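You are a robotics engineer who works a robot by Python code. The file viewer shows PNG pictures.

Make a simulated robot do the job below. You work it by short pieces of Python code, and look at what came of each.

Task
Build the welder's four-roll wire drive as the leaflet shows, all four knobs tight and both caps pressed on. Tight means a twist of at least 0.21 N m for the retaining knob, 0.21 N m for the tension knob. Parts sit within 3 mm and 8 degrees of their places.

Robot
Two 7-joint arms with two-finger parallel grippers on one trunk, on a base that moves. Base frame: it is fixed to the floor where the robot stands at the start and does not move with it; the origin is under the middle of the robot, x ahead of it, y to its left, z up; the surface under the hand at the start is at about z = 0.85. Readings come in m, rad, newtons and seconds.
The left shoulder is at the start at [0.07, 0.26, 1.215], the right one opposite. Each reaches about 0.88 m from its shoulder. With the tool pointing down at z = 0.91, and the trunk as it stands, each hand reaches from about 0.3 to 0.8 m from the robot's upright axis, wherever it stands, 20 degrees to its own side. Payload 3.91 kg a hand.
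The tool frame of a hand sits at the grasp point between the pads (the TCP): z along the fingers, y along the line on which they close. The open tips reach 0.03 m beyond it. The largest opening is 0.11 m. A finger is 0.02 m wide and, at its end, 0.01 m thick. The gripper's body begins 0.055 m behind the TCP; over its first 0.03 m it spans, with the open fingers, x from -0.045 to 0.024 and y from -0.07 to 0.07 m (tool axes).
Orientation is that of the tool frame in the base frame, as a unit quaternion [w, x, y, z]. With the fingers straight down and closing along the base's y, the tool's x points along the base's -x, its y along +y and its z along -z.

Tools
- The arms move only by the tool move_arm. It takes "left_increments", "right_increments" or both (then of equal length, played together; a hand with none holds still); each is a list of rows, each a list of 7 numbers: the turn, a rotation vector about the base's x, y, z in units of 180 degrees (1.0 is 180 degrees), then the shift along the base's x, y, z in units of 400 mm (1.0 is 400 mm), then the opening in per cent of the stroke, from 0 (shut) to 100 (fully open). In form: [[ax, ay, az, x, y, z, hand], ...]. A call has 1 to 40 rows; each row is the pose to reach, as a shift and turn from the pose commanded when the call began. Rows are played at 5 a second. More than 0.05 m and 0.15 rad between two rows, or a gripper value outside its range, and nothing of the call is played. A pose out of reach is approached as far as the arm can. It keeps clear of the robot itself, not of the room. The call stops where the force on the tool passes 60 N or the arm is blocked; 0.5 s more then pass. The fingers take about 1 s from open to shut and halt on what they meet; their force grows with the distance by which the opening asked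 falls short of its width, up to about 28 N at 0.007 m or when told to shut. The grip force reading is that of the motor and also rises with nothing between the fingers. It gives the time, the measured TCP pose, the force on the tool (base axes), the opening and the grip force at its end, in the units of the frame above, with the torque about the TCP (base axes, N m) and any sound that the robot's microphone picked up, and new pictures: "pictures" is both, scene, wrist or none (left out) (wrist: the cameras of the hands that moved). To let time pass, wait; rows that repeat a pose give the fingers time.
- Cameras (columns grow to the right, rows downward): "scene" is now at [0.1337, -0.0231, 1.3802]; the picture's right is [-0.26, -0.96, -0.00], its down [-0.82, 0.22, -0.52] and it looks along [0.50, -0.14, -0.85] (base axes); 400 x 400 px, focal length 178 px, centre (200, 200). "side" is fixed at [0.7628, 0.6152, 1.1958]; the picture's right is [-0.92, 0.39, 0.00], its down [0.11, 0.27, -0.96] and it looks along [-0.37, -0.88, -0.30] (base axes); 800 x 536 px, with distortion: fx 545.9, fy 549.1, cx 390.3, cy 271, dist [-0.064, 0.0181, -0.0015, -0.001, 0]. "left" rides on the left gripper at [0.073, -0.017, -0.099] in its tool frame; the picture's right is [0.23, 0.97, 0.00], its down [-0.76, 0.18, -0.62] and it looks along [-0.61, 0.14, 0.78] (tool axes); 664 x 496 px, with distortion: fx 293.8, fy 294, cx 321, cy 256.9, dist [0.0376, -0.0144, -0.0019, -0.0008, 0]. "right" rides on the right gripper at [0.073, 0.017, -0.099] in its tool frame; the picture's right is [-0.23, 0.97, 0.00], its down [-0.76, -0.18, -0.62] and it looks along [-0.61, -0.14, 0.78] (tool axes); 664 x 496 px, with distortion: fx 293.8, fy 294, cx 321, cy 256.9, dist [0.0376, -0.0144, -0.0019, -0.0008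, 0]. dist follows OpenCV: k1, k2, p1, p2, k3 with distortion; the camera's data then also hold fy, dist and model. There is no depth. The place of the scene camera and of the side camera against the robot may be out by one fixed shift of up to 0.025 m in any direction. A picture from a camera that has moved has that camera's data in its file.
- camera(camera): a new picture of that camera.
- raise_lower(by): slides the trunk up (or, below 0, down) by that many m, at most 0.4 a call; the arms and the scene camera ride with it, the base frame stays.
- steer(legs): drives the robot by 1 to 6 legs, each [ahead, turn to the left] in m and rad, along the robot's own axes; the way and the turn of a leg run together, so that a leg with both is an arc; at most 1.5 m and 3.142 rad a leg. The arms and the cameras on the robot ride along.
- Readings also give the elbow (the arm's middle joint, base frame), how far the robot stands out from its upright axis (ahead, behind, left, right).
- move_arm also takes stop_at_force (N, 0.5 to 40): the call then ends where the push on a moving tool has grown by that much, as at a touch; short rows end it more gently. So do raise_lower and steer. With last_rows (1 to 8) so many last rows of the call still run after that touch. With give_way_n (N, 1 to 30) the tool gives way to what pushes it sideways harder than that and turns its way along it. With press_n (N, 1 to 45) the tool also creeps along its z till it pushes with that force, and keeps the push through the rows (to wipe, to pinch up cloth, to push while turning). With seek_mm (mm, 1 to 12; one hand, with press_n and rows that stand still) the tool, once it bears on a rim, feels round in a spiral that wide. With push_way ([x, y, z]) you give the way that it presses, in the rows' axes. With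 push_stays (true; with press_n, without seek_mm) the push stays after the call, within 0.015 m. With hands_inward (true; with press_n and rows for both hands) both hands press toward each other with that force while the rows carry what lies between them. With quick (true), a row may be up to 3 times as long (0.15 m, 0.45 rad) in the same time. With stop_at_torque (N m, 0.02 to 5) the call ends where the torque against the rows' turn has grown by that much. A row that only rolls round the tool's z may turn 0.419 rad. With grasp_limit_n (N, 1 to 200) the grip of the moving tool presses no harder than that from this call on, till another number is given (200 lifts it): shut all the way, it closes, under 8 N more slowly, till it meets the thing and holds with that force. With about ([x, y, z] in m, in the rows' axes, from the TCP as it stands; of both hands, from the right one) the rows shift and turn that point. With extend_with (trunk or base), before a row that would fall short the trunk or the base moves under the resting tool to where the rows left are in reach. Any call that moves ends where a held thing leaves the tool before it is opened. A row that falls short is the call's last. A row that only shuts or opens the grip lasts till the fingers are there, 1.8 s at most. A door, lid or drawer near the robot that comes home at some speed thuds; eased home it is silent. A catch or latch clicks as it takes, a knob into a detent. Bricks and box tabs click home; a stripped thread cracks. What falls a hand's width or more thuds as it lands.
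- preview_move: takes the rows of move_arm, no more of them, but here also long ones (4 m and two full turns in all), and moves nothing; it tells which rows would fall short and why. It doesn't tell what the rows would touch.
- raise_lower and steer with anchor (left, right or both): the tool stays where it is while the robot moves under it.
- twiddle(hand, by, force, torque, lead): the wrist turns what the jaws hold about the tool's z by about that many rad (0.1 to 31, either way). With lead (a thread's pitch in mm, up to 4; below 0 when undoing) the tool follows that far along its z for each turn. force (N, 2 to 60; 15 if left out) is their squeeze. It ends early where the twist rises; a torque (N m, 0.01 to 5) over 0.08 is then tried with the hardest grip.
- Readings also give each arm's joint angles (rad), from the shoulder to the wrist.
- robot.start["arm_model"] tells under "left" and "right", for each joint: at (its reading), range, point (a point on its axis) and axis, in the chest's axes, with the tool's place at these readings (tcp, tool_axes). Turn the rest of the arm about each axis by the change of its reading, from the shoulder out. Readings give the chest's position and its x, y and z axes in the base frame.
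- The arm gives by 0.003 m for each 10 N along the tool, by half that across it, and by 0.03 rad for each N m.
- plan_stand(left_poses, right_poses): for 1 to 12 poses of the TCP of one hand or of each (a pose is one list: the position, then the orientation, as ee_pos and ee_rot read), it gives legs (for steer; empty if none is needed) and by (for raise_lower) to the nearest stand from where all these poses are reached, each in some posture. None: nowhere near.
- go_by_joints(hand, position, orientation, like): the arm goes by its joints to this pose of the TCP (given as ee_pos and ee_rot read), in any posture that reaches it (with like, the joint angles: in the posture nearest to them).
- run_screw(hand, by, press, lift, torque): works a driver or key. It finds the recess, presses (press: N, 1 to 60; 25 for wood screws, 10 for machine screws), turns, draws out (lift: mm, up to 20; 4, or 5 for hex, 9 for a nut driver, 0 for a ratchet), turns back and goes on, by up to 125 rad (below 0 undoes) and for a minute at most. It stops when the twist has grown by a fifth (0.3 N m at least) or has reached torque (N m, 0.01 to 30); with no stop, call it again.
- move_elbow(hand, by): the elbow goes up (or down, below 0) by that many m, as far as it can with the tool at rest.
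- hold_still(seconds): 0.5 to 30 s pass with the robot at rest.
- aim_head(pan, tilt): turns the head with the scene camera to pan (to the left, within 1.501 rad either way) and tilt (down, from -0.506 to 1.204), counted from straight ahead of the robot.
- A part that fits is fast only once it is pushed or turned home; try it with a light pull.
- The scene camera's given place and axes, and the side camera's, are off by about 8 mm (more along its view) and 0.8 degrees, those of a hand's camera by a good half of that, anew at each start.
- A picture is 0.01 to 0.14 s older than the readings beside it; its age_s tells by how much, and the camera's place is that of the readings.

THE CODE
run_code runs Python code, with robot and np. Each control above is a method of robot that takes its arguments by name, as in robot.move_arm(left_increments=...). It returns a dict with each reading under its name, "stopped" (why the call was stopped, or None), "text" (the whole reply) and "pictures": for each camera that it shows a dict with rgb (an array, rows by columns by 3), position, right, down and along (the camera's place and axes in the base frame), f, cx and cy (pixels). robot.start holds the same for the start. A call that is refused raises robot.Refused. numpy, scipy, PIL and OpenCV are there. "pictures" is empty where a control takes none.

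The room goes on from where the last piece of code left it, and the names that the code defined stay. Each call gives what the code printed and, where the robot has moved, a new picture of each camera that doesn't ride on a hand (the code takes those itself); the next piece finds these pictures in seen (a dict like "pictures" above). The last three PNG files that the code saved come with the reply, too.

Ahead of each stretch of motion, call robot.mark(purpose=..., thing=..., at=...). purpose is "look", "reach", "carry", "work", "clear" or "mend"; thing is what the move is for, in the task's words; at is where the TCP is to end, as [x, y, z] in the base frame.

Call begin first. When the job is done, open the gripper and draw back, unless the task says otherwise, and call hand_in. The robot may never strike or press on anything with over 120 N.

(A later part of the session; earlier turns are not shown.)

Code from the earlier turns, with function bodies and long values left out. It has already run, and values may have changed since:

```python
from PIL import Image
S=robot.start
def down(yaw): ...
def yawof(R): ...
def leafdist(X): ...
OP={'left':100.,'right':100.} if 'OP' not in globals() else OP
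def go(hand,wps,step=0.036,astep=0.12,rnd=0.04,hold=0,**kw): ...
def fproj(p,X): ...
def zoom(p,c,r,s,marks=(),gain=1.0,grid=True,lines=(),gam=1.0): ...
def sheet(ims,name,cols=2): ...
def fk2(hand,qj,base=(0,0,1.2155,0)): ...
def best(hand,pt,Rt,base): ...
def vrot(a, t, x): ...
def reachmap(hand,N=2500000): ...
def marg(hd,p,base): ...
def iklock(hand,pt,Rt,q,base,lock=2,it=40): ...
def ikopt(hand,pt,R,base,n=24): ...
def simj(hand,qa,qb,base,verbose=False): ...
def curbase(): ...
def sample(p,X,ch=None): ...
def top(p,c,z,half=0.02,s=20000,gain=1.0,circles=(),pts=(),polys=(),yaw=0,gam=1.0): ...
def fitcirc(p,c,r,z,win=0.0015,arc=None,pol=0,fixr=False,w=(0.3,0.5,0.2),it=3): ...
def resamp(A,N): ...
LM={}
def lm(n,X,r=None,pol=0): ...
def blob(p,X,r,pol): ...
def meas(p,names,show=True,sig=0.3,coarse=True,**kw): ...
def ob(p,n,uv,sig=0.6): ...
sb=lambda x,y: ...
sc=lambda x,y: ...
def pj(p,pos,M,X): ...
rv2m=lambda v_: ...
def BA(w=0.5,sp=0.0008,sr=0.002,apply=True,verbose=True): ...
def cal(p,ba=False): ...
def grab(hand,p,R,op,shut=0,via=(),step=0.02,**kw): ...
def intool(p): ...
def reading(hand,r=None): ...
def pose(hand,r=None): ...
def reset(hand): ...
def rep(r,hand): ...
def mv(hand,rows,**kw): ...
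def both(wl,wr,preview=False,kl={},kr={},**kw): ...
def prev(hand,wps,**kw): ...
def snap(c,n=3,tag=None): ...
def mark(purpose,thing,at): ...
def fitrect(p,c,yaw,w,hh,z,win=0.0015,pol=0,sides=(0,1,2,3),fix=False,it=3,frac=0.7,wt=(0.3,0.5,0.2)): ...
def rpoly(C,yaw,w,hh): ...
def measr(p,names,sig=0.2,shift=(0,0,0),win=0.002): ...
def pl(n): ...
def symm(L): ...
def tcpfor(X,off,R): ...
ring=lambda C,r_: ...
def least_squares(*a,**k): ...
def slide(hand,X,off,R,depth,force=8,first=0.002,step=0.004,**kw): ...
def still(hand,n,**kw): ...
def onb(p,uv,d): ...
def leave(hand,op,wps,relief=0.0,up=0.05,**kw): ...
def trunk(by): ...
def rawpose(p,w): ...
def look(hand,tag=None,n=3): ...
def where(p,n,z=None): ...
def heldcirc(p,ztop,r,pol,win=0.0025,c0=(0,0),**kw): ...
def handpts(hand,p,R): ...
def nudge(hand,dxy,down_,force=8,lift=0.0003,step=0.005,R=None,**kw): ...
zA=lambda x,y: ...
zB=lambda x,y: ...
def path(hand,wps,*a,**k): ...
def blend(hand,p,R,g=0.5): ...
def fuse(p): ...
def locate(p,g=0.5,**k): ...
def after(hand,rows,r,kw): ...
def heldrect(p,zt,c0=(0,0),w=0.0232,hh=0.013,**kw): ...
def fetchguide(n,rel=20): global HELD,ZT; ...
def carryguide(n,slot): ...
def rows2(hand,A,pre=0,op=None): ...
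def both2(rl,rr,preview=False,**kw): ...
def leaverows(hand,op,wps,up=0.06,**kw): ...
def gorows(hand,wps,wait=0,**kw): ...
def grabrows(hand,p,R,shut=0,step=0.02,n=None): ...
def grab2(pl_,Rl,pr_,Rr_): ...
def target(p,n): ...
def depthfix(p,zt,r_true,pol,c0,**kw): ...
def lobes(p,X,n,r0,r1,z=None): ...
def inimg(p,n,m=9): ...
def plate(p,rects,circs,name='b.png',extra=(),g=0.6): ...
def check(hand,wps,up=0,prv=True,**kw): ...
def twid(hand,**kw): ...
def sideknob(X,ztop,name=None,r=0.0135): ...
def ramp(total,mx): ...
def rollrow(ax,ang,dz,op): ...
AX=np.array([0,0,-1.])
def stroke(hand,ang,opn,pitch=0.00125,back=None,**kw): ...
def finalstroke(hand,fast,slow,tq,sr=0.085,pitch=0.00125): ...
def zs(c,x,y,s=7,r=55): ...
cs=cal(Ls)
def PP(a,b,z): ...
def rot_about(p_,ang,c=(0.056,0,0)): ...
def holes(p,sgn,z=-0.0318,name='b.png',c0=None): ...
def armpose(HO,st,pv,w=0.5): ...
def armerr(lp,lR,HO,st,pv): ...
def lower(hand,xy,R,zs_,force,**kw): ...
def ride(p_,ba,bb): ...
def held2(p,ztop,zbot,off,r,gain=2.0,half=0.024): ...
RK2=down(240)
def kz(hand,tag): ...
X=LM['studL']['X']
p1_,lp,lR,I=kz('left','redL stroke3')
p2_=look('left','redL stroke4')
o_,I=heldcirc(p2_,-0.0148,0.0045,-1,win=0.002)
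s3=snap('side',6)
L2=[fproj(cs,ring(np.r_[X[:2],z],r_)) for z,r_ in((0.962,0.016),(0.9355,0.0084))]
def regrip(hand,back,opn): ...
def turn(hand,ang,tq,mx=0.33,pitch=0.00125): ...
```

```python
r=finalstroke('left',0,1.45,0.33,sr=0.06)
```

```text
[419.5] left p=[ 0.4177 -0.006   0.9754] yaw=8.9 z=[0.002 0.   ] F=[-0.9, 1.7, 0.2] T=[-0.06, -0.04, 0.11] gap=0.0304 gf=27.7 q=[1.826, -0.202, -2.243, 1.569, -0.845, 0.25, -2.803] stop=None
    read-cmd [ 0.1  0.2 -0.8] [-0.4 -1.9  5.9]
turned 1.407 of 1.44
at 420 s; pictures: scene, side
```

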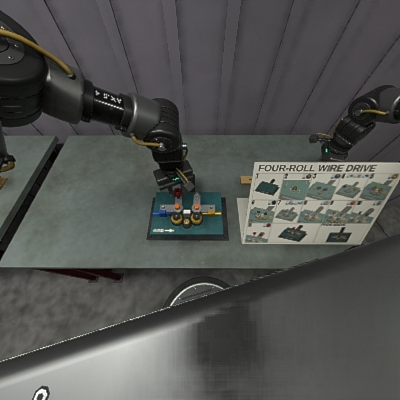

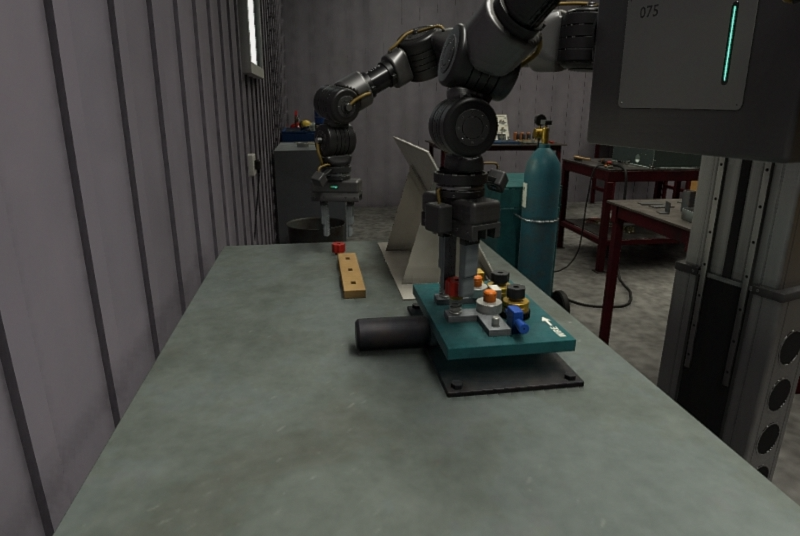

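```python
def phase(p,ztop=-0.0148):
    t=intool(p);o_,I=heldcirc(p,ztop,0.0045,-1,win=0.002);C=np.array([o_[0],-o_[1]])
    th=np.radians(np.arange(110,250,2.));rr=np.linspace(0.012,0.018,41);XY=C+rr[None,:,None]*np.c_[np.cos(th),np.sin(th)][:,None,:]
    v_=sample(t,np.concatenate([XY,np.full(XY.shape[:2]+(1,),ztop)],-1));red=v_[...,0]-v_[...,1];re=rr[np.gradient(red,axis=1).argmin(1)]
    k=np.linalg.lstsq(np.c_[np.ones(len(th)),np.cos(8*th),np.sin(8*th)],re,rcond=None)[0];ph=np.degrees(np.arctan2(k[2],k[1]))/8
    print('lobe phase',round(ph,1),k.round(4));return ph,I
p3_=look('left','redL stroke5');a1,I1=phase(p2_);a2,I2=phase(p3_);print('expected',(a1-np.degrees(5.2)+22.5)%45-22.5)
s4=snap('side',6)
sheet([zoom(s4,fproj(cs,X)[0]+[0,5],24,16,gain=2.2,lines=L2),I1,I2],'a.png',2)
```

```text
held [  0.55  -0.13 -14.8 ] r 4.45 e 0.07
lobe phase -0.8 [ 0.0146  0.001  -0.0001]
held [ -0.59  -0.12 -14.8 ] r 4.57 e 0.14
lobe phase 17.1 [ 0.0144 -0.0007  0.0007]
expected 16.27343494136352
at 420 s; pictures: a.png
```

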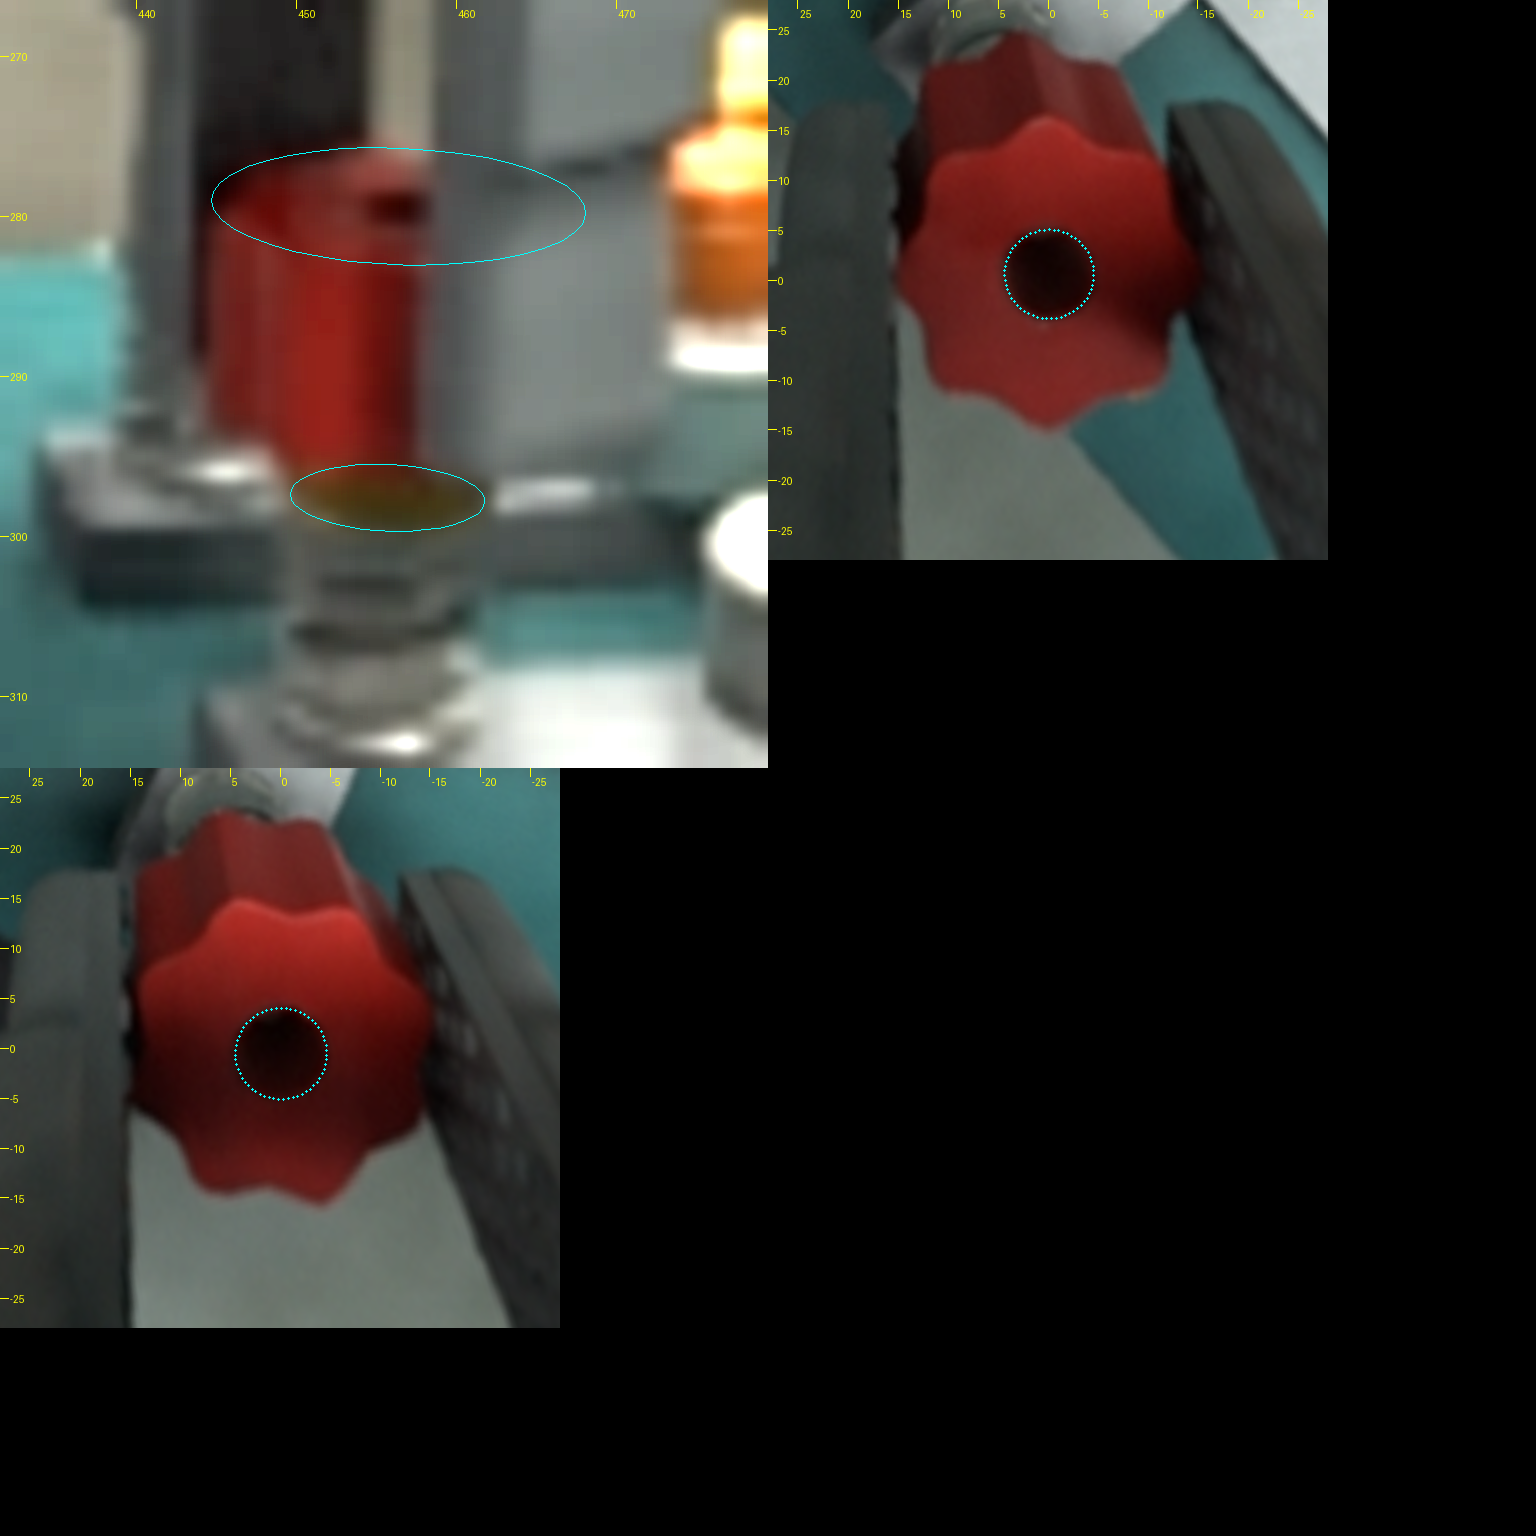

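```python
r=regrip('left',2.6,40)
pa_=look('left','redL regrip');a1,I1=phase(pa_)
r=finalstroke('left',0,2.6,0.35,sr=0.065)
pb_=look('left','redL stroke6');a2,I2=phase(pb_);sheet([I1,I2],'a.png',2)
```

```text
[423.3] left p=[ 0.4178 -0.0064  0.9792] yaw=157.7 z=[-0.004  0.003] F=[-0.6, -1.3, 0.8] T=[-0.04, 0.03, 0.05] gap=0.0304 gf=28.7 q=[1.656, -0.113, -1.953, 1.506, -1.187, 0.113, -0.358] stop=None
    left_mean force : [-0.2, -0.32, 0.31]
    read-cmd [ 0.1 -0.2  3.2] [2.8 2.8 0.8]
held [  0.27   0.36 -14.8 ] r 4.28 e 0.17
lobe phase 4.1 [0.0141 0.0009 0.0006]
[425.8] left p=[ 0.4178 -0.0065  0.9792] yaw=140.0 z=[-0.003  0.003] F=[1.1, 0.7, 0.3] T=[-0.05, -0.03, -0.18] gap=0.0304 gf=27.7 q=[1.681, -0.122, -1.993, 1.517, -1.143, 0.133, -0.651] stop=stopped in row 7 (left hand): the torque grew by the amount asked; the commanded pose is now the measured one
    stopped in row 7 (left hand) : the torque grew by the amount asked; the commanded pose is now the measured one
    (cmd reset; read-cmd [ 0.  -0.2  2.7] )
turned 0.293 of 2.6
held [  0.31   0.5  -14.8 ] r 4.45 e 0.09
lobe phase 3.0 [0.0142 0.0009 0.0004]
at 426 s; pictures: scene, side, a.png
```

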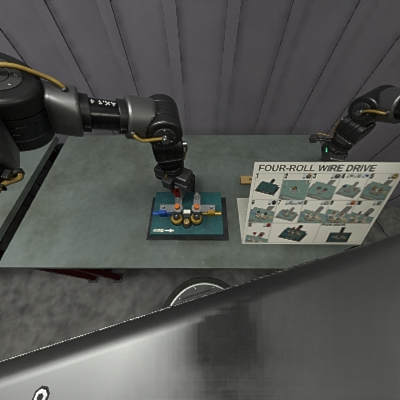

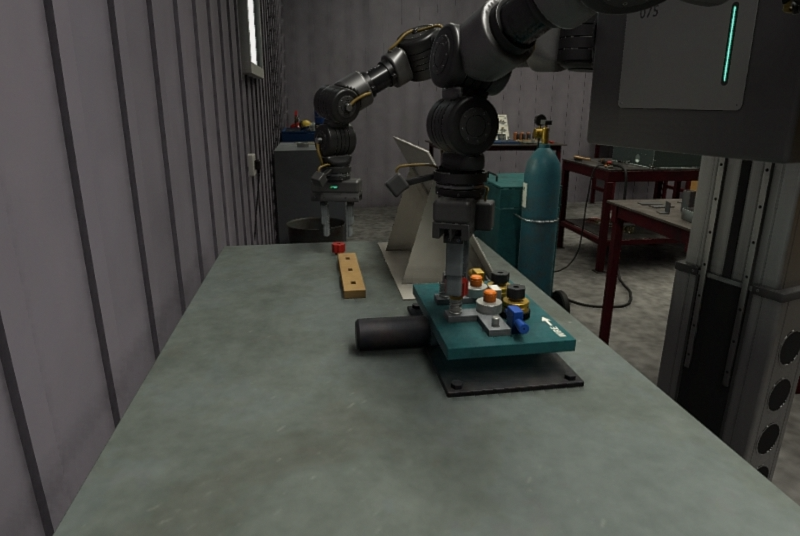

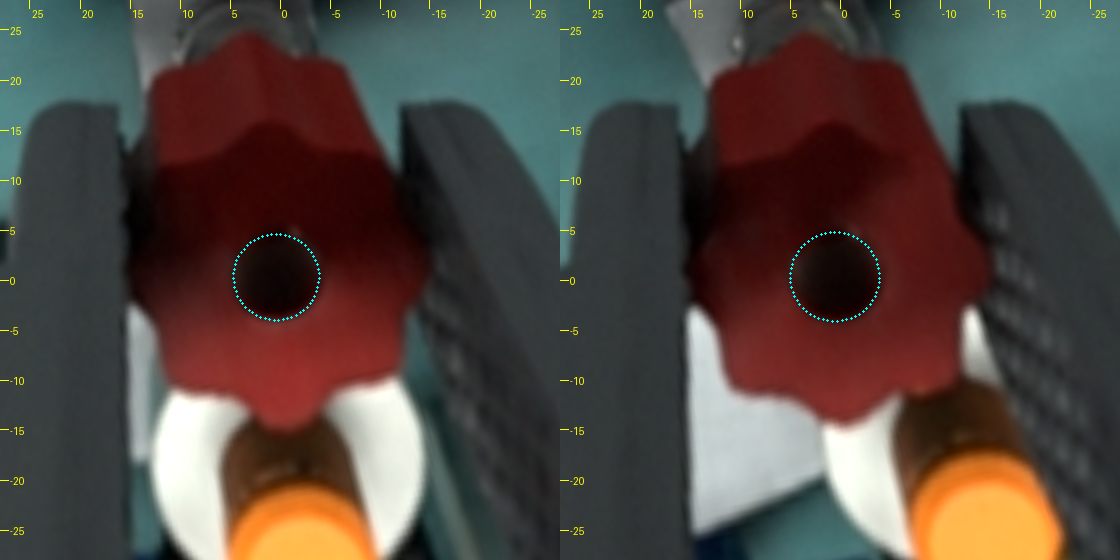

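```python
r=mv('left',[rollrow(AX,a,0,0) for a in (0.015,0.03,0.045)])
pK2=look('right','redR hover');LM['redR']['r']=0.0044
ims=meas(pK2,['redR']);X2=target(pK2,'redR');print(X2)
sheet([Image.fromarray(pK2['rgb']),top(cal(pK2),X2,X2[2],half=0.022,s=11000,gain=1.5,circles=[(X2,0.016),(X2,0.0044)])],'a.png',2)
```

```text
[426.6] left p=[ 0.4178 -0.0065  0.9792] yaw=138.7 z=[-0.001  0.003] F=[-0.2, 1.5, 1.6] T=[0.03, -0.11, 0.35] gap=0.03 gf=28.2 q=[1.682, -0.124, -1.995, 1.515, -1.14, 0.134, -0.672] stop=None
    read-cmd [-0.1 -0.1  0.3] [-0.4 -1.6 22.3]
[ 0.408  -0.587   0.8756]
at 427 s; pictures: scene, side, a.png
```

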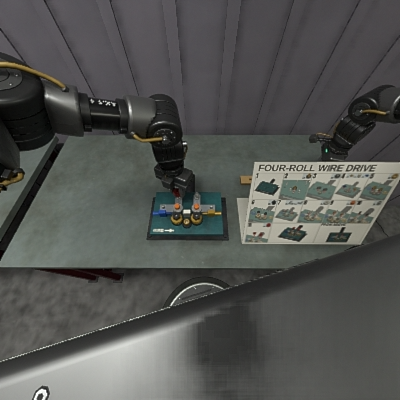

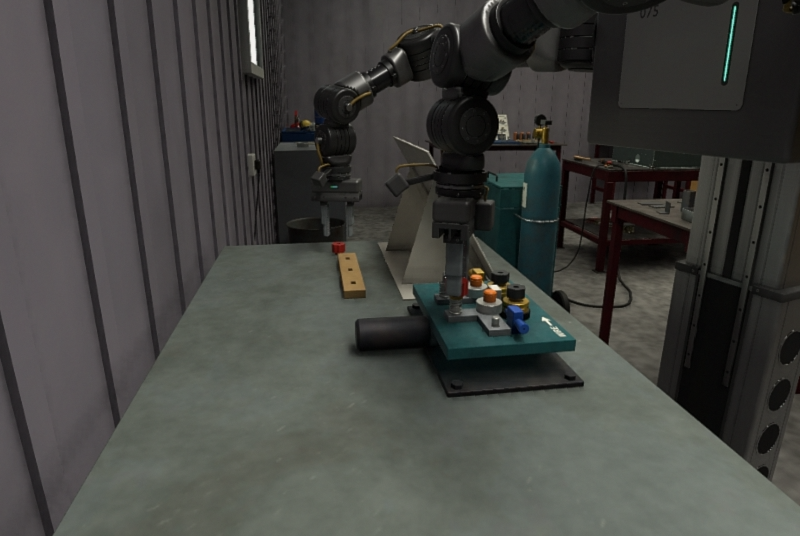

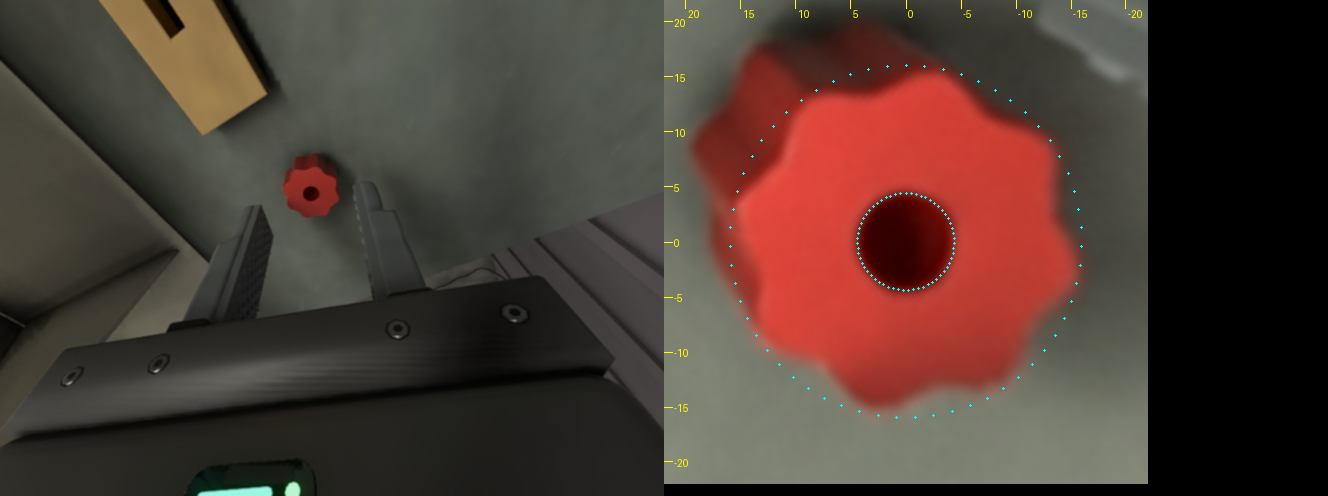

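```python
LM['redR']['X'][2]=0.875;X2=target(pK2,'redR');GK2=np.r_[X2[:2],0.891]
PL_=np.array([0.42,0.27,1.04])
wl=[(np.array([0.42,0.10,1.03]),down(142),None),(PL_,down(150),None)]
rl=leaverows('left',40,wl,up=0.04,rnd=0.02);rr=grabrows('right',GK2,RK2,step=0.012)
rr=[[0,0,0,0,0,0,OP['right']]]*max(0,len(rl)-len(rr))+rr;rl+=[rl[-1]]*(len(rr)-len(rl));rl.append(rl[-1]);rr.append(rr[-1][:6]+[0.])
if check('right',[(GK2,RK2,None)],prv=False) and both2(rl,rr,preview=True):
    mark('clear','left tension knob',PL_);mark('reach','right tension knob',GK2)
    r=both2(rl,rr)
    pKg=look('right','redR gripped');ims=[]
    zr=fk2('right',S['right_joint angles'],curbase())[0][2];print(zr,pose('right')[0])
    for zt in(-0.015,-0.016,-0.017):
        o_,I=heldcirc(pKg,zt,0.0044,-1,win=0.0015);ims.append(I)
    s5_=snap('side',6);X=LM['studL']['X']
    sheet([ims[1],zoom(s5_,fproj(cs,X)[0]+[0,5],28,14,gain=2.2,lines=L2)],'a.png',2)
```

```text
rows 3 leaflet 0.092 arm 0.112 wall 0.235 | 
13 every row is in reach
[430.6] left p=[0.4185 0.2689 1.0389] yaw=150.0 z=[ 0.002 -0.001] F=[1.2, -0.3, 0.6] T=[0.03, 0.0, -0.04] gap=0.0402 gf=0.1 q=[1.857, 0.585, -2.051, 1.965, -1.187, 0.099, -0.777] stop=None
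    read-cmd [-1.5 -1.1 -1.1] [-0.5 -1.9 -0.3]
[430.6] right p=[ 0.4081 -0.5867  0.8877] yaw=-120.4 z=[-0.004 -0.005] F=[0.9, 0.0, -0.3] T=[0.0, -0.02, -0.04] gap=0.0304 gf=28.1 q=[1.531, 1.117, -2.166, 1.29, -0.958, 0.143, -2.363] stop=None
    read-cmd [ 0.3  0.5 -3.3] [-4.7  4.2 -7.2]
0.890437329133986 [ 0.408  -0.587   0.8898]
held [ -0.34   0.27 -15.  ] r 4.5 e 0.06
held [ -0.97   0.45 -16.  ] r 4.54 e 0.06
held [ -1.6    0.64 -17.  ] r 4.58 e 0.06
at 431 s; pictures: scene, side, a.png
```

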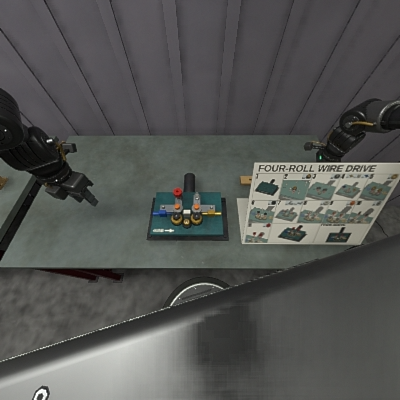

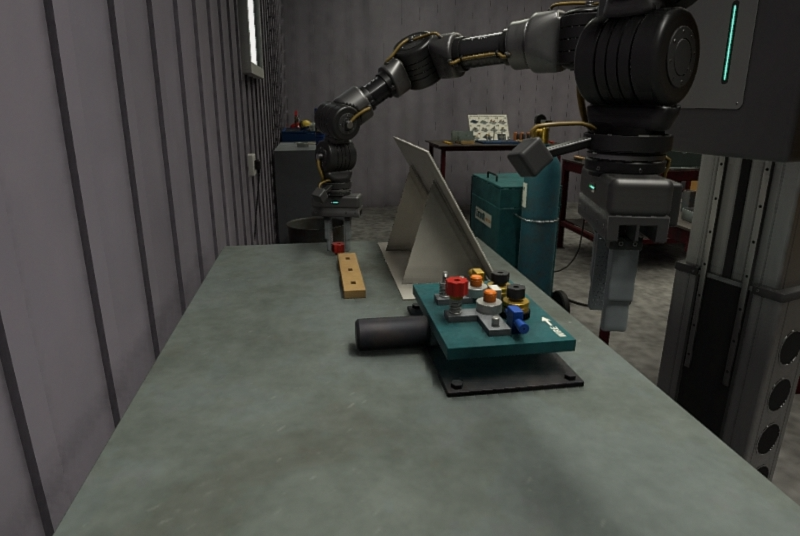

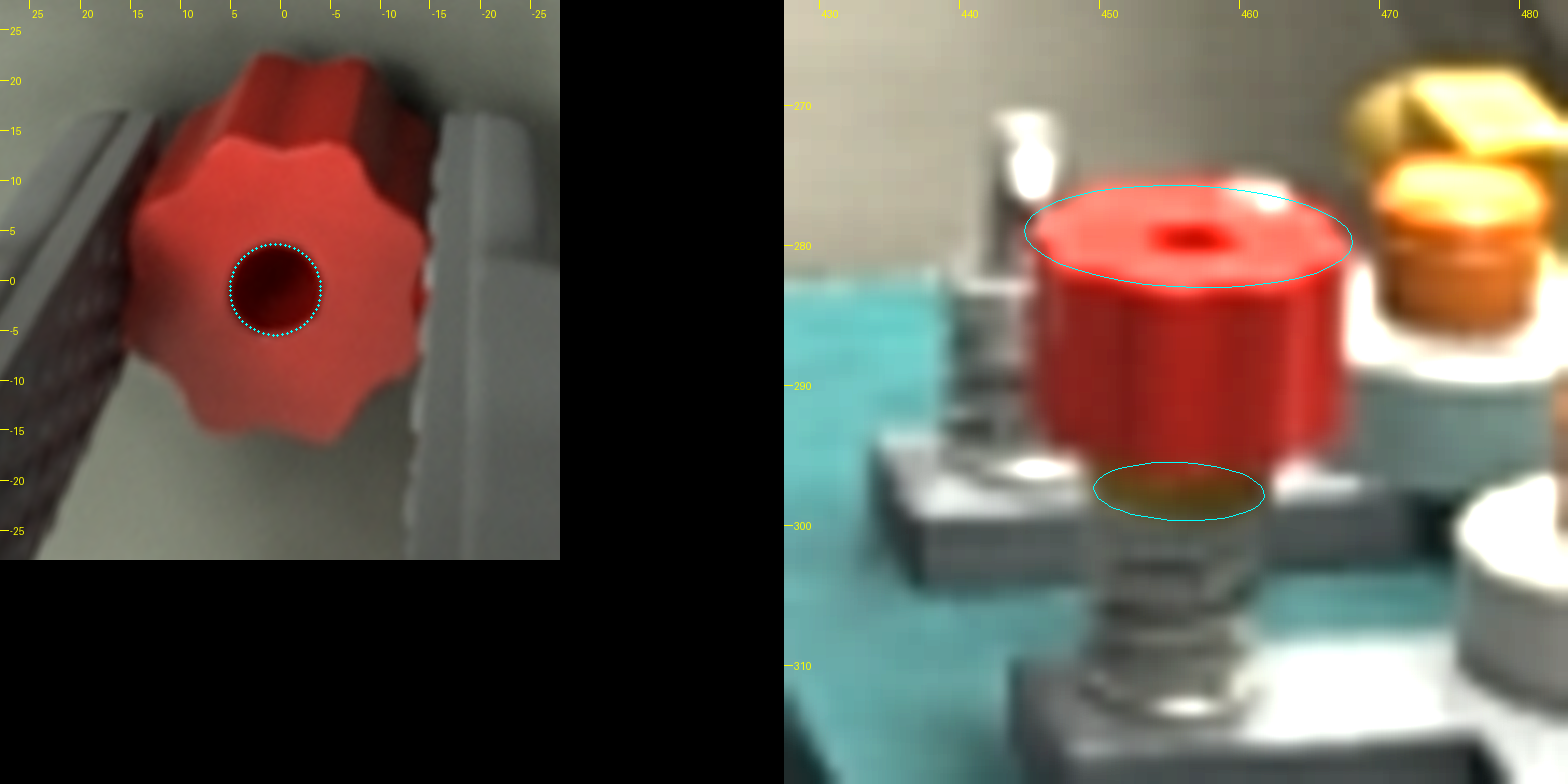

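```python
HELDK=np.array([-0.0002,-0.0002,0.0397]);RKp=down(337);HR=tcpfor(LM['studR']['X']+[0,0,0.006],HELDK,RKp)
wr=[(pose('right')[0]+[0,0,0.04],RK2,None),(np.array([0.48,-0.38,0.99]),down(264),None),(np.array([0.48,-0.17,1.005]),down(305),None),(np.r_[HR[:2]+[0.006,-0.008],1.012],down(333),None),(HR,RKp,None)]
if check('right',wr,rnd=0.025):
    mark('carry','right tension knob',tcpfor([*LM['studR']['X'][:2],0.942],HELDK,RKp))
    r=go('right',wr,rnd=0.025)
    pH=look('right','redR over stud');Image.fromarray(pH['rgb']).resize((1328,992),Image.BICUBIC).save('a.png')
    offk,I4=heldcirc(pH,-0.0147,0.0045,-1,win=0.0012,c0=(-0.0002,0))
```

```text
rows 20 leaflet 0.047 arm 0.122 wall 0.218 | every row is in reach
[435.1] right p=[ 0.3998 -0.0707  0.9979] yaw=-23.2 z=[0.002 0.002] F=[0.4, -0.4, 0.6] T=[0.03, 0.01, -0.01] gap=0.0304 gf=27.9 q=[1.73, 0.199, -1.991, 1.895, -1.154, 0.024, -2.618] stop=None
    read-cmd [-0.5  1.2 -0. ] [ 1.6 -2.4 -3.2]
held [ -0.1    0.18 -14.7 ] r 4.52 e 0.05
at 435 s; pictures: scene, side, a.png
```

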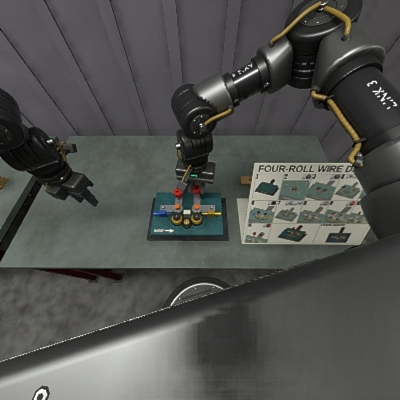

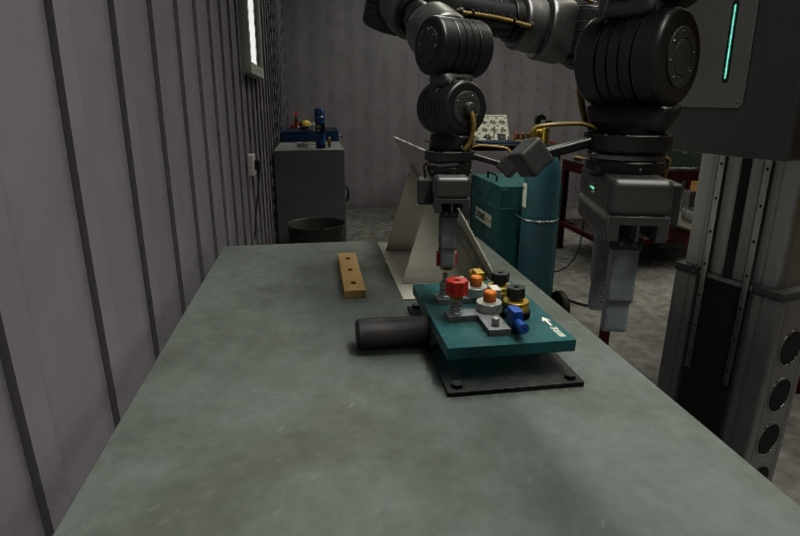

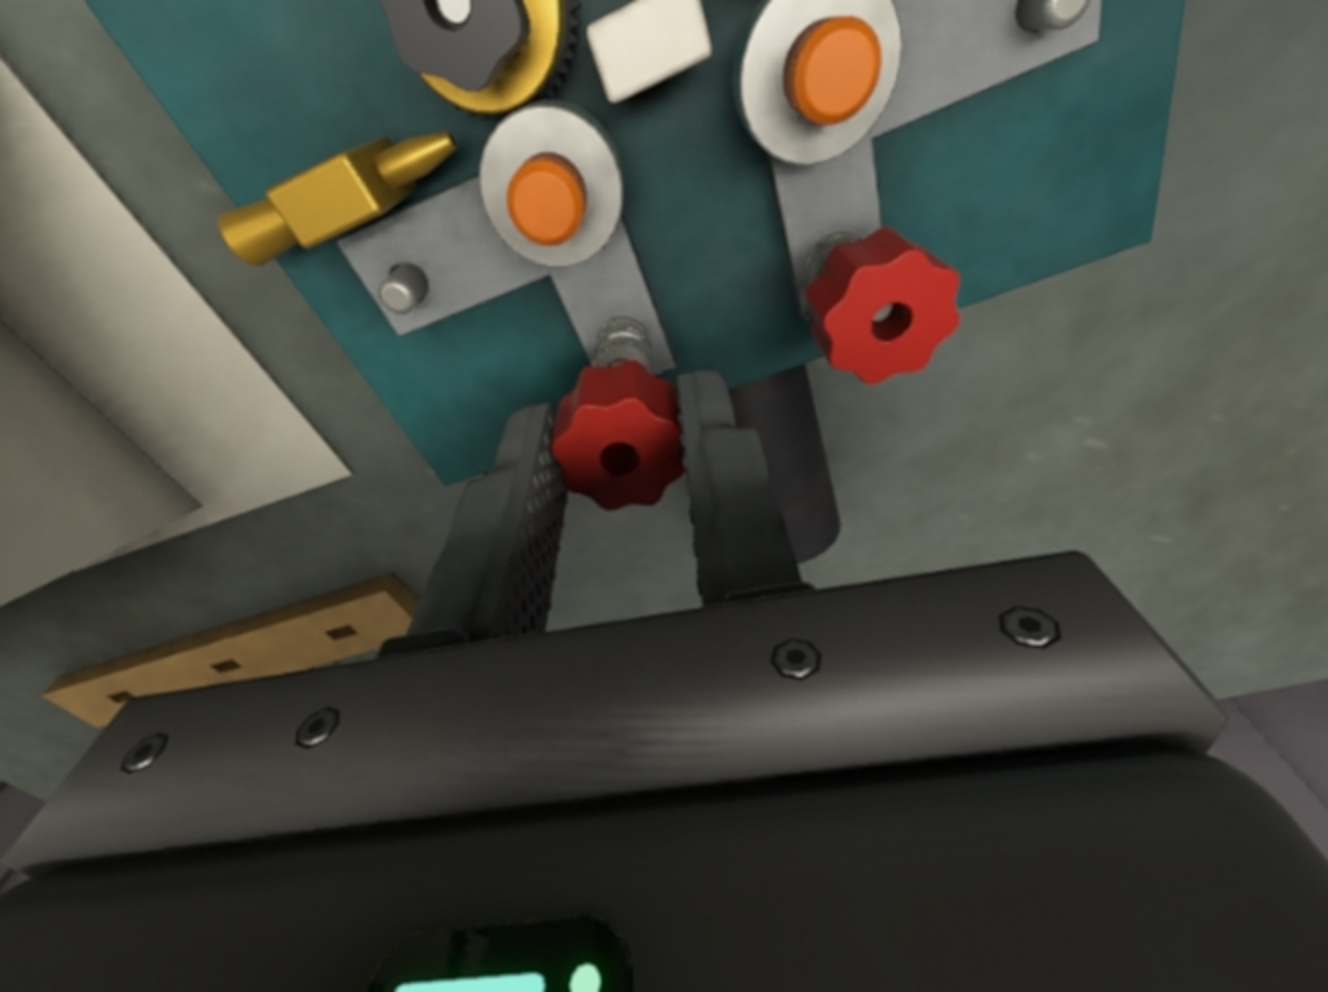

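```python
cL=cal(p1_,True)
for n,m in(('capLs','pinL'),('capRs','pinR')):
    C,r_,e_=fitcirc(cL,LM[m]['X'],0.007,0.9428,pol=1,win=0.001);print(n,C,r_,LM[m]['X']);lm(n,C,0.007,1)
lm('redLset',np.r_[LM['studL']['X'][:2],0.9618],0.0044,-1)
lp,lR=plate(pH,[],['pivR','capLs','capRs','redLset'],name='b.png',g=0.0)
HELDK=np.r_[offk,0.0397];Cb=lp+lR.apply(HELDK);print('off',((Cb-LM['studR']['X'])*1000).round(2),pose('right')[0],lp)
c=cal(pH,True);X=LM['studR']['X']
sheet([I4,top(c,X,0.935,half=0.028,s=13000,gain=1.5,circles=[(np.r_[X[:2],0.9145],0.0084),(np.r_[X[:2],0.936],0.0084),(X,0.004)])],'c.png',2)
```

```text
capLs [0.3714 0.006  0.9428] 0.00700501881183336 [0.3712 0.0055 0.9379]
capRs [ 0.3538 -0.0599  0.9428] 0.007044827695882489 [ 0.3534 -0.0601  0.9379]
located-cmd [ 0.27 -0.4  -0.61 -0.21 -0.29  0.43] res {'pivR': [0.1, 0.0], 'capLs': [-0.5, 0.1], 'capRs': [-0.1, -0.2], 'redLset': [0.6, 0.0]}
off [-0.51  0.76  5.34] [ 0.4002 -0.0717  0.9979] [ 0.3998 -0.0713  0.9973]
at 435 s; pictures: b.png, c.png
```

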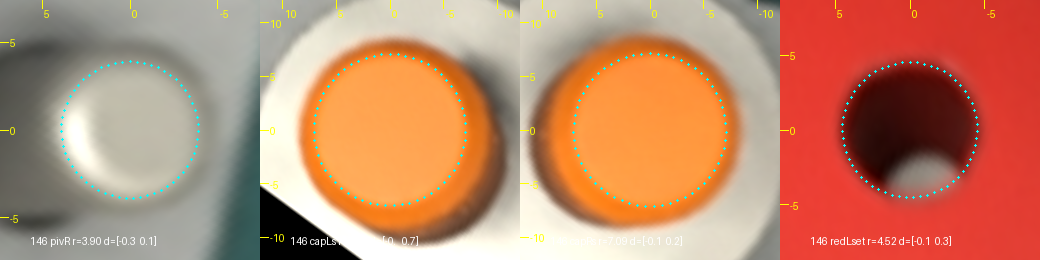

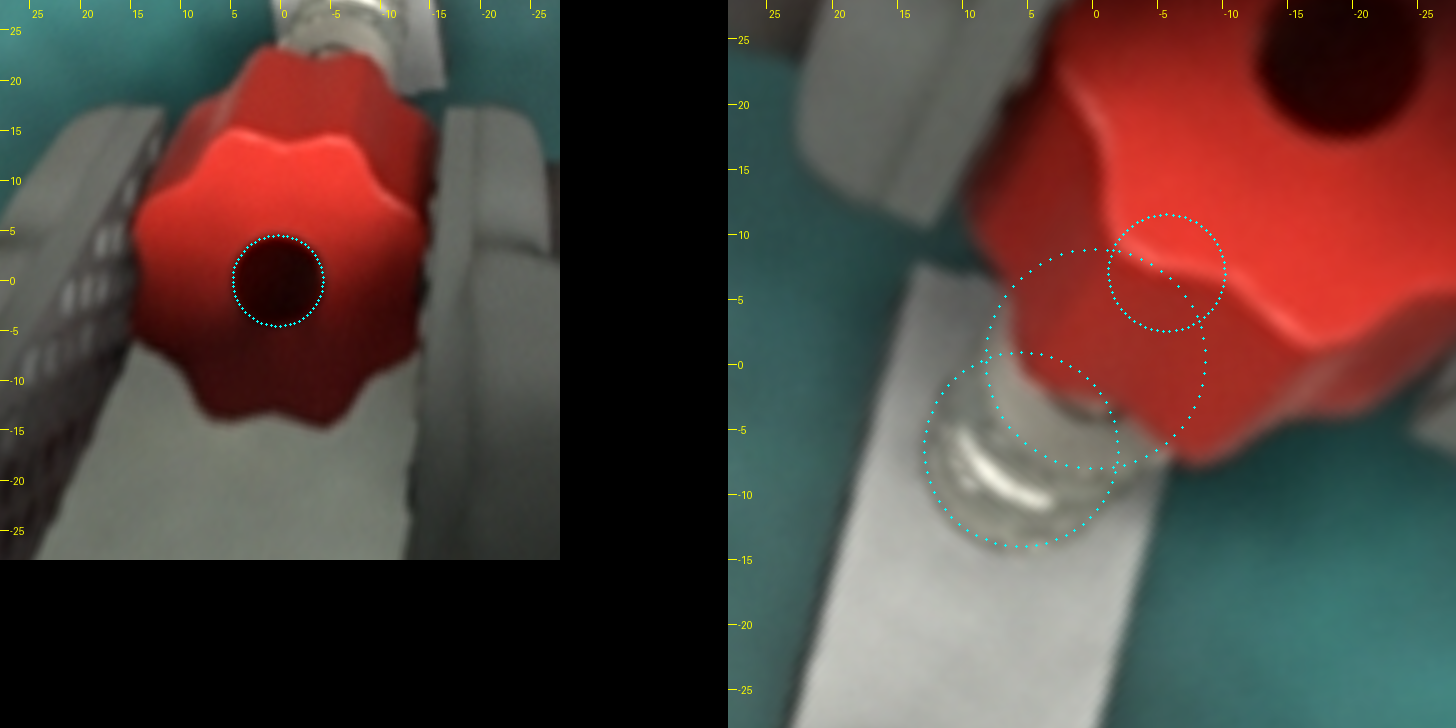

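```python
blend('right',lp,lR,0.75)
r=slide('right',LM['studR']['X'],HELDK,RKp,0.014,force=5,step=0.003)
pI=look('right','redR lowered')
offk,I4=heldcirc(pI,-0.0147,0.0045,-1,win=0.0012,c0=(-0.0002,0))
lp,lR=plate(pI,[],[n for n in ['pivR','capLs','capRs','redLset'] if inimg(pI,n)],name='b.png',g=0.0)
Cb=lp+lR.apply(HELDK);print('off',((Cb-LM['studR']['X'])*1000).round(2),pose('right')[0],lp)
print([ (k,v) for k,v in S.items() if 'allow' in k])
# room for the camera's sweep
print(min(leafdist(handpts('right',lp,down(a))).min() for a in range(0,360,10)))
```

```text
[437.2] right p=[ 0.4    -0.0711  0.9808] yaw=-23.2 z=[0.004 0.001] F=[-0.5, 0.8, -0.2] T=[-0.02, -0.02, 0.0] gap=0.0303 gf=27.9 q=[1.698, 0.195, -2.009, 1.873, -1.141, -0.003, -2.635] stop=stopped in row 7 (right hand): the force on the tool changed by as much as was asked; the commanded pose now lies on the row's line, as far along as the tool got
    stopped in row 7 (right hand) : the force on the tool changed by as much as was asked; the commanded pose now lies on the row's line, as far along as the tool got
    (cmd reset; read-cmd [-0.4  0.9  2.9] )
held [  0.05   0.27 -14.7 ] r 4.43 e 0.05
located-cmd [ 0.83 -0.91  0.04 -0.13 -0.36  0.05] res {'pivR': [0.1, -0.0], 'capLs': [-0.5, 0.2], 'capRs': [-0.1, -0.3], 'redLset': [0.8, 0.1]}
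off [  0.32  -0.39 -10.98] [ 0.4004 -0.072   0.9808] [ 0.4006 -0.0724  0.981 ]
[("right joints allow a turn about the tool's z of", [5.585, -0.349])]
0.056908312033029894
at 437 s; pictures: scene, side, b.png
```

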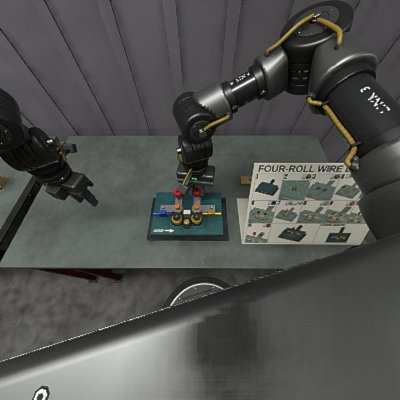

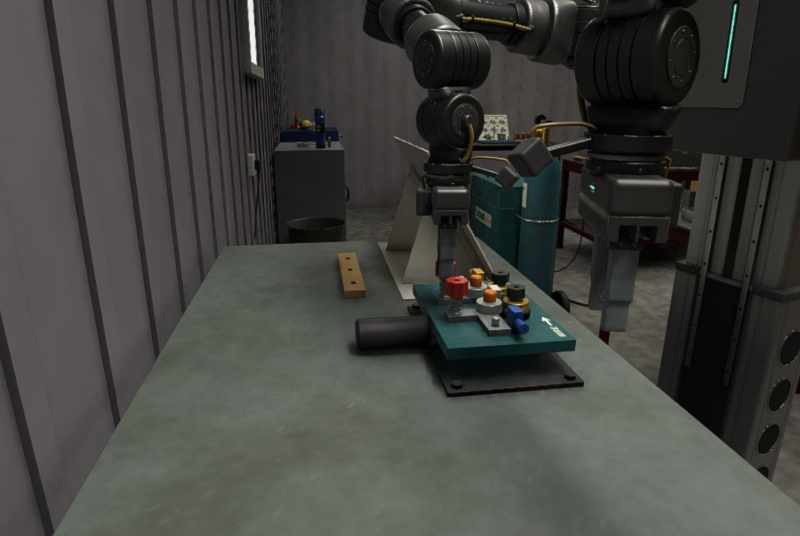

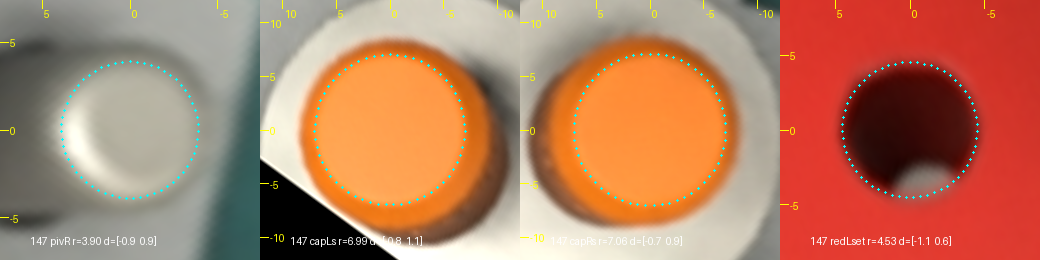

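```python
mark('work','right tension knob',pose('right')[0]-[0,0,0.005])
a0,I0=phase(pI,-0.0147);s0=snap('side',5)
r=stroke('right',5.4,40,stop_at_torque=0.15)
p1r=look('right','redR stroke1');a1,I1=phase(p1r,-0.0147);print('expected',(a0-np.degrees(5.4)+22.5)%45-22.5)
lp,lR=plate(p1r,[],[n for n in ['pivR','capLs','capRs','redLset'] if inimg(p1r,n)],name='b.png',g=0.0);print(lp)
s1=snap('side',5);X=LM['studR']['X'];L_=[fproj(cs,ring(np.r_[X[:2],z],r_)) for z,r_ in((0.967,0.016),(0.9355,0.0084))]
sheet([zoom(s_,fproj(cs,X)[0]+[0,3],22,13,gain=2,lines=L_) for s_ in(s0,s1)]+[I1],'a.png',3)
```

```text
held [  0.05   0.27 -14.7 ] r 4.43 e 0.05
lobe phase 19.6 [ 0.0143 -0.0009  0.0004]
[444.7] right p=[ 0.4007 -0.0724  0.981 ] yaw=-23.1 z=[-0.    -0.002] F=[0.5, 0.5, 0.1] T=[0.01, -0.01, 0.0] gap=0.0306 gf=27.8 q=[1.85, 0.106, -2.253, 1.897, -0.874, 0.073, -2.569] stop=None
    right_mean force : [0.4, -0.34, 0.1]
    read-cmd [ 0.3 -0.4  1.3] [-2.   0.4 -1.2]
held [  0.56   0.16 -14.7 ] r 4.45 e 0.06
lobe phase -20.4 [ 0.0143 -0.0009 -0.0003]
expected -19.79716017165316
located-cmd [ 0.17 -0.38 -0.66 -0.34 -0.41  0.91] res {'pivR': [0.1, 0.1], 'capLs': [-0.6, 0.1], 'capRs': [-0.1, -0.3], 'redLset': [0.8, 0.0]}
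[ 0.401  -0.0725  0.9802]
at 445 s; pictures: scene, side, b.png, a.png
```

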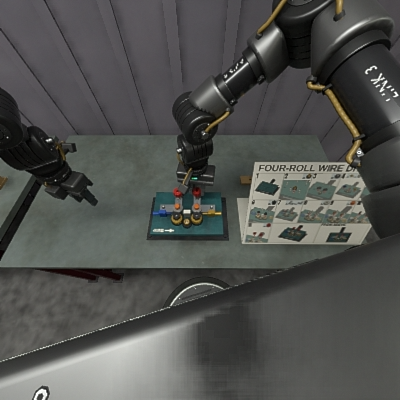

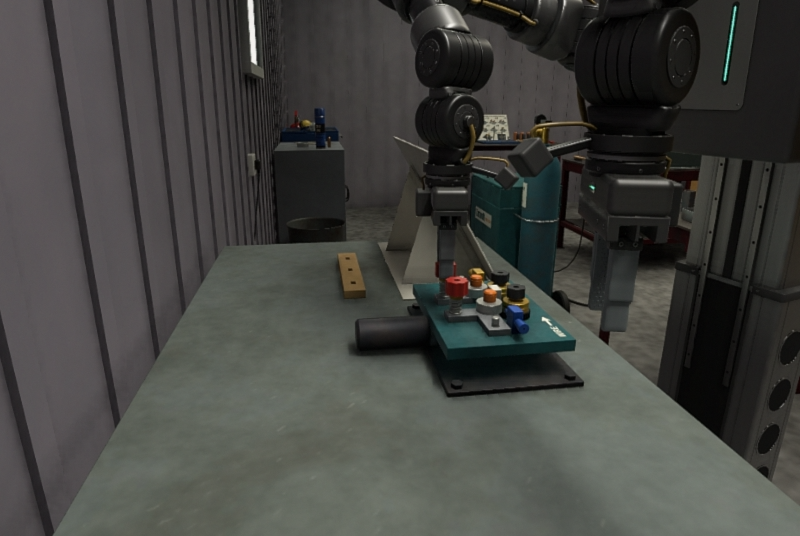

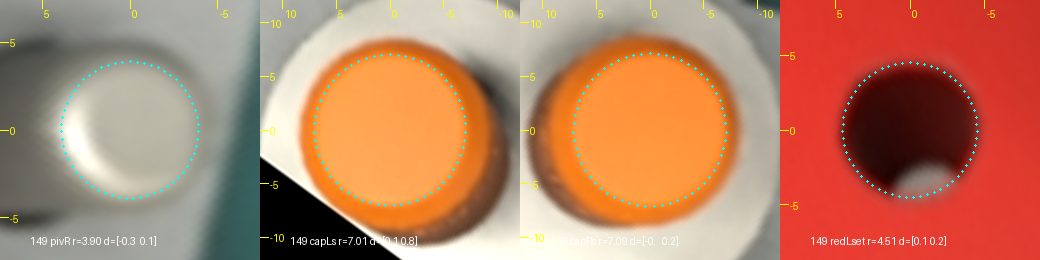

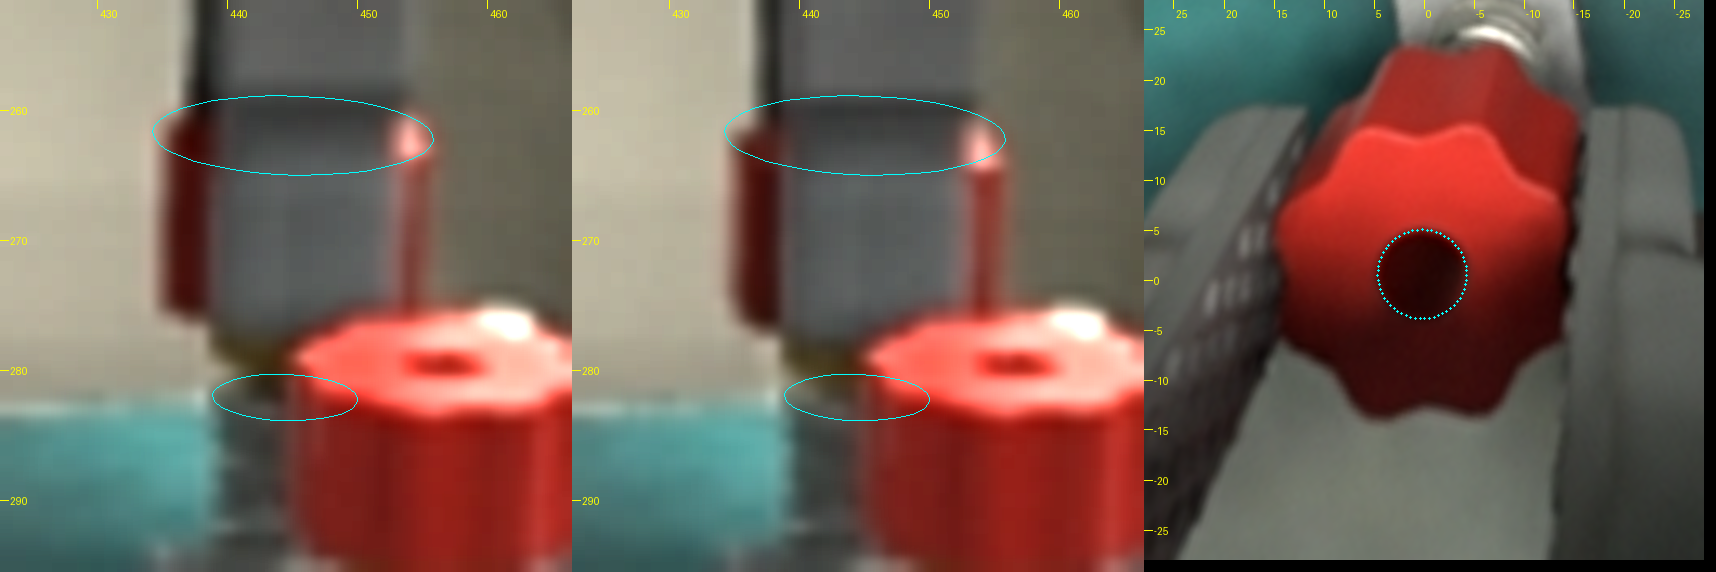

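```python
for k in range(3):
    r=stroke('right',5.4,40,stop_at_torque=0.15)
    if r.get('stopped'): break
p2r=look('right','redR stroke4');a2,I2=phase(p2r,-0.0147);print('expected',(a1-3*np.degrees(5.4)+22.5)%45-22.5)
lp,lR=plate(p2r,[],[n for n in ['pivR','capLs','capRs','redLset'] if inimg(p2r,n)],name='b.png',g=0.0);print(lp)
s2=snap('side',5);print([ (k,v) for k,v in S.items() if 'allow' in k])
sheet([zoom(s_,fproj(cs,X)[0]+[0,3],22,13,gain=2,lines=L_) for s_ in(s1,s2)]+[I2],'a.png',3)
```

```text
[452.5] right p=[ 0.4008 -0.0728  0.9796] yaw=-22.7 z=[0.002 0.002] F=[0.2, -0.6, -0.3] T=[-0.03, 0.02, 0.0] gap=0.0308 gf=27.8 q=[1.834, 0.115, -2.236, 1.895, -0.895, 0.059, -2.578] stop=None
    right_mean force : [0.29, -0.42, 0.18]
    read-cmd [ 0.3 -0.7  0.6] [ 2.1 -2.5  5. ]
[460.3] right p=[ 0.4013 -0.0715  0.9771] yaw=-22.8 z=[0.002 0.002] F=[-1.3, -1.5, 0.6] T=[0.03, 0.0, 0.03] gap=0.0304 gf=28.2 q=[1.847, 0.099, -2.271, 1.897, -0.855, 0.061, -2.566] stop=None
    right_mean force : [0.22, 0.21, -0.2]
    read-cmd [ 0.8  0.7 -0.9] [ 1.6 -2.   2. ]
[468.0] right p=[ 0.3999 -0.072   0.9758] yaw=-23.3 z=[-0.002  0.   ] F=[-0.1, 0.2, -0.1] T=[0.07, -0.02, -0.02] gap=0.0304 gf=28.4 q=[1.84, 0.105, -2.255, 1.89, -0.874, 0.068, -2.569] stop=None
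    right_mean force : [0.04, -0.14, 0.0]
    read-cmd [-0.8  0.1 -1. ] [ 0.2  2.7 -6.6]
held [  0.13   0.17 -14.7 ] r 4.54 e 0.07
lobe phase -5.5 [ 0.0143  0.0006 -0.0006]
expected -3.5963487712569986
located-cmd [ 0.96 -0.41  0.26 -0.26 -0.37  0.32] res {'pivR': [0.0, 0.0], 'capLs': [-0.5, 0.2], 'capRs': [-0.0, -0.3], 'redLset': [0.8, 0.0]}
[ 0.4011 -0.0726  0.9763]
[("right joints allow a turn about the tool's z of", [5.585, -0.524])]
at 468 s; pictures: scene, side, b.png, a.png
```

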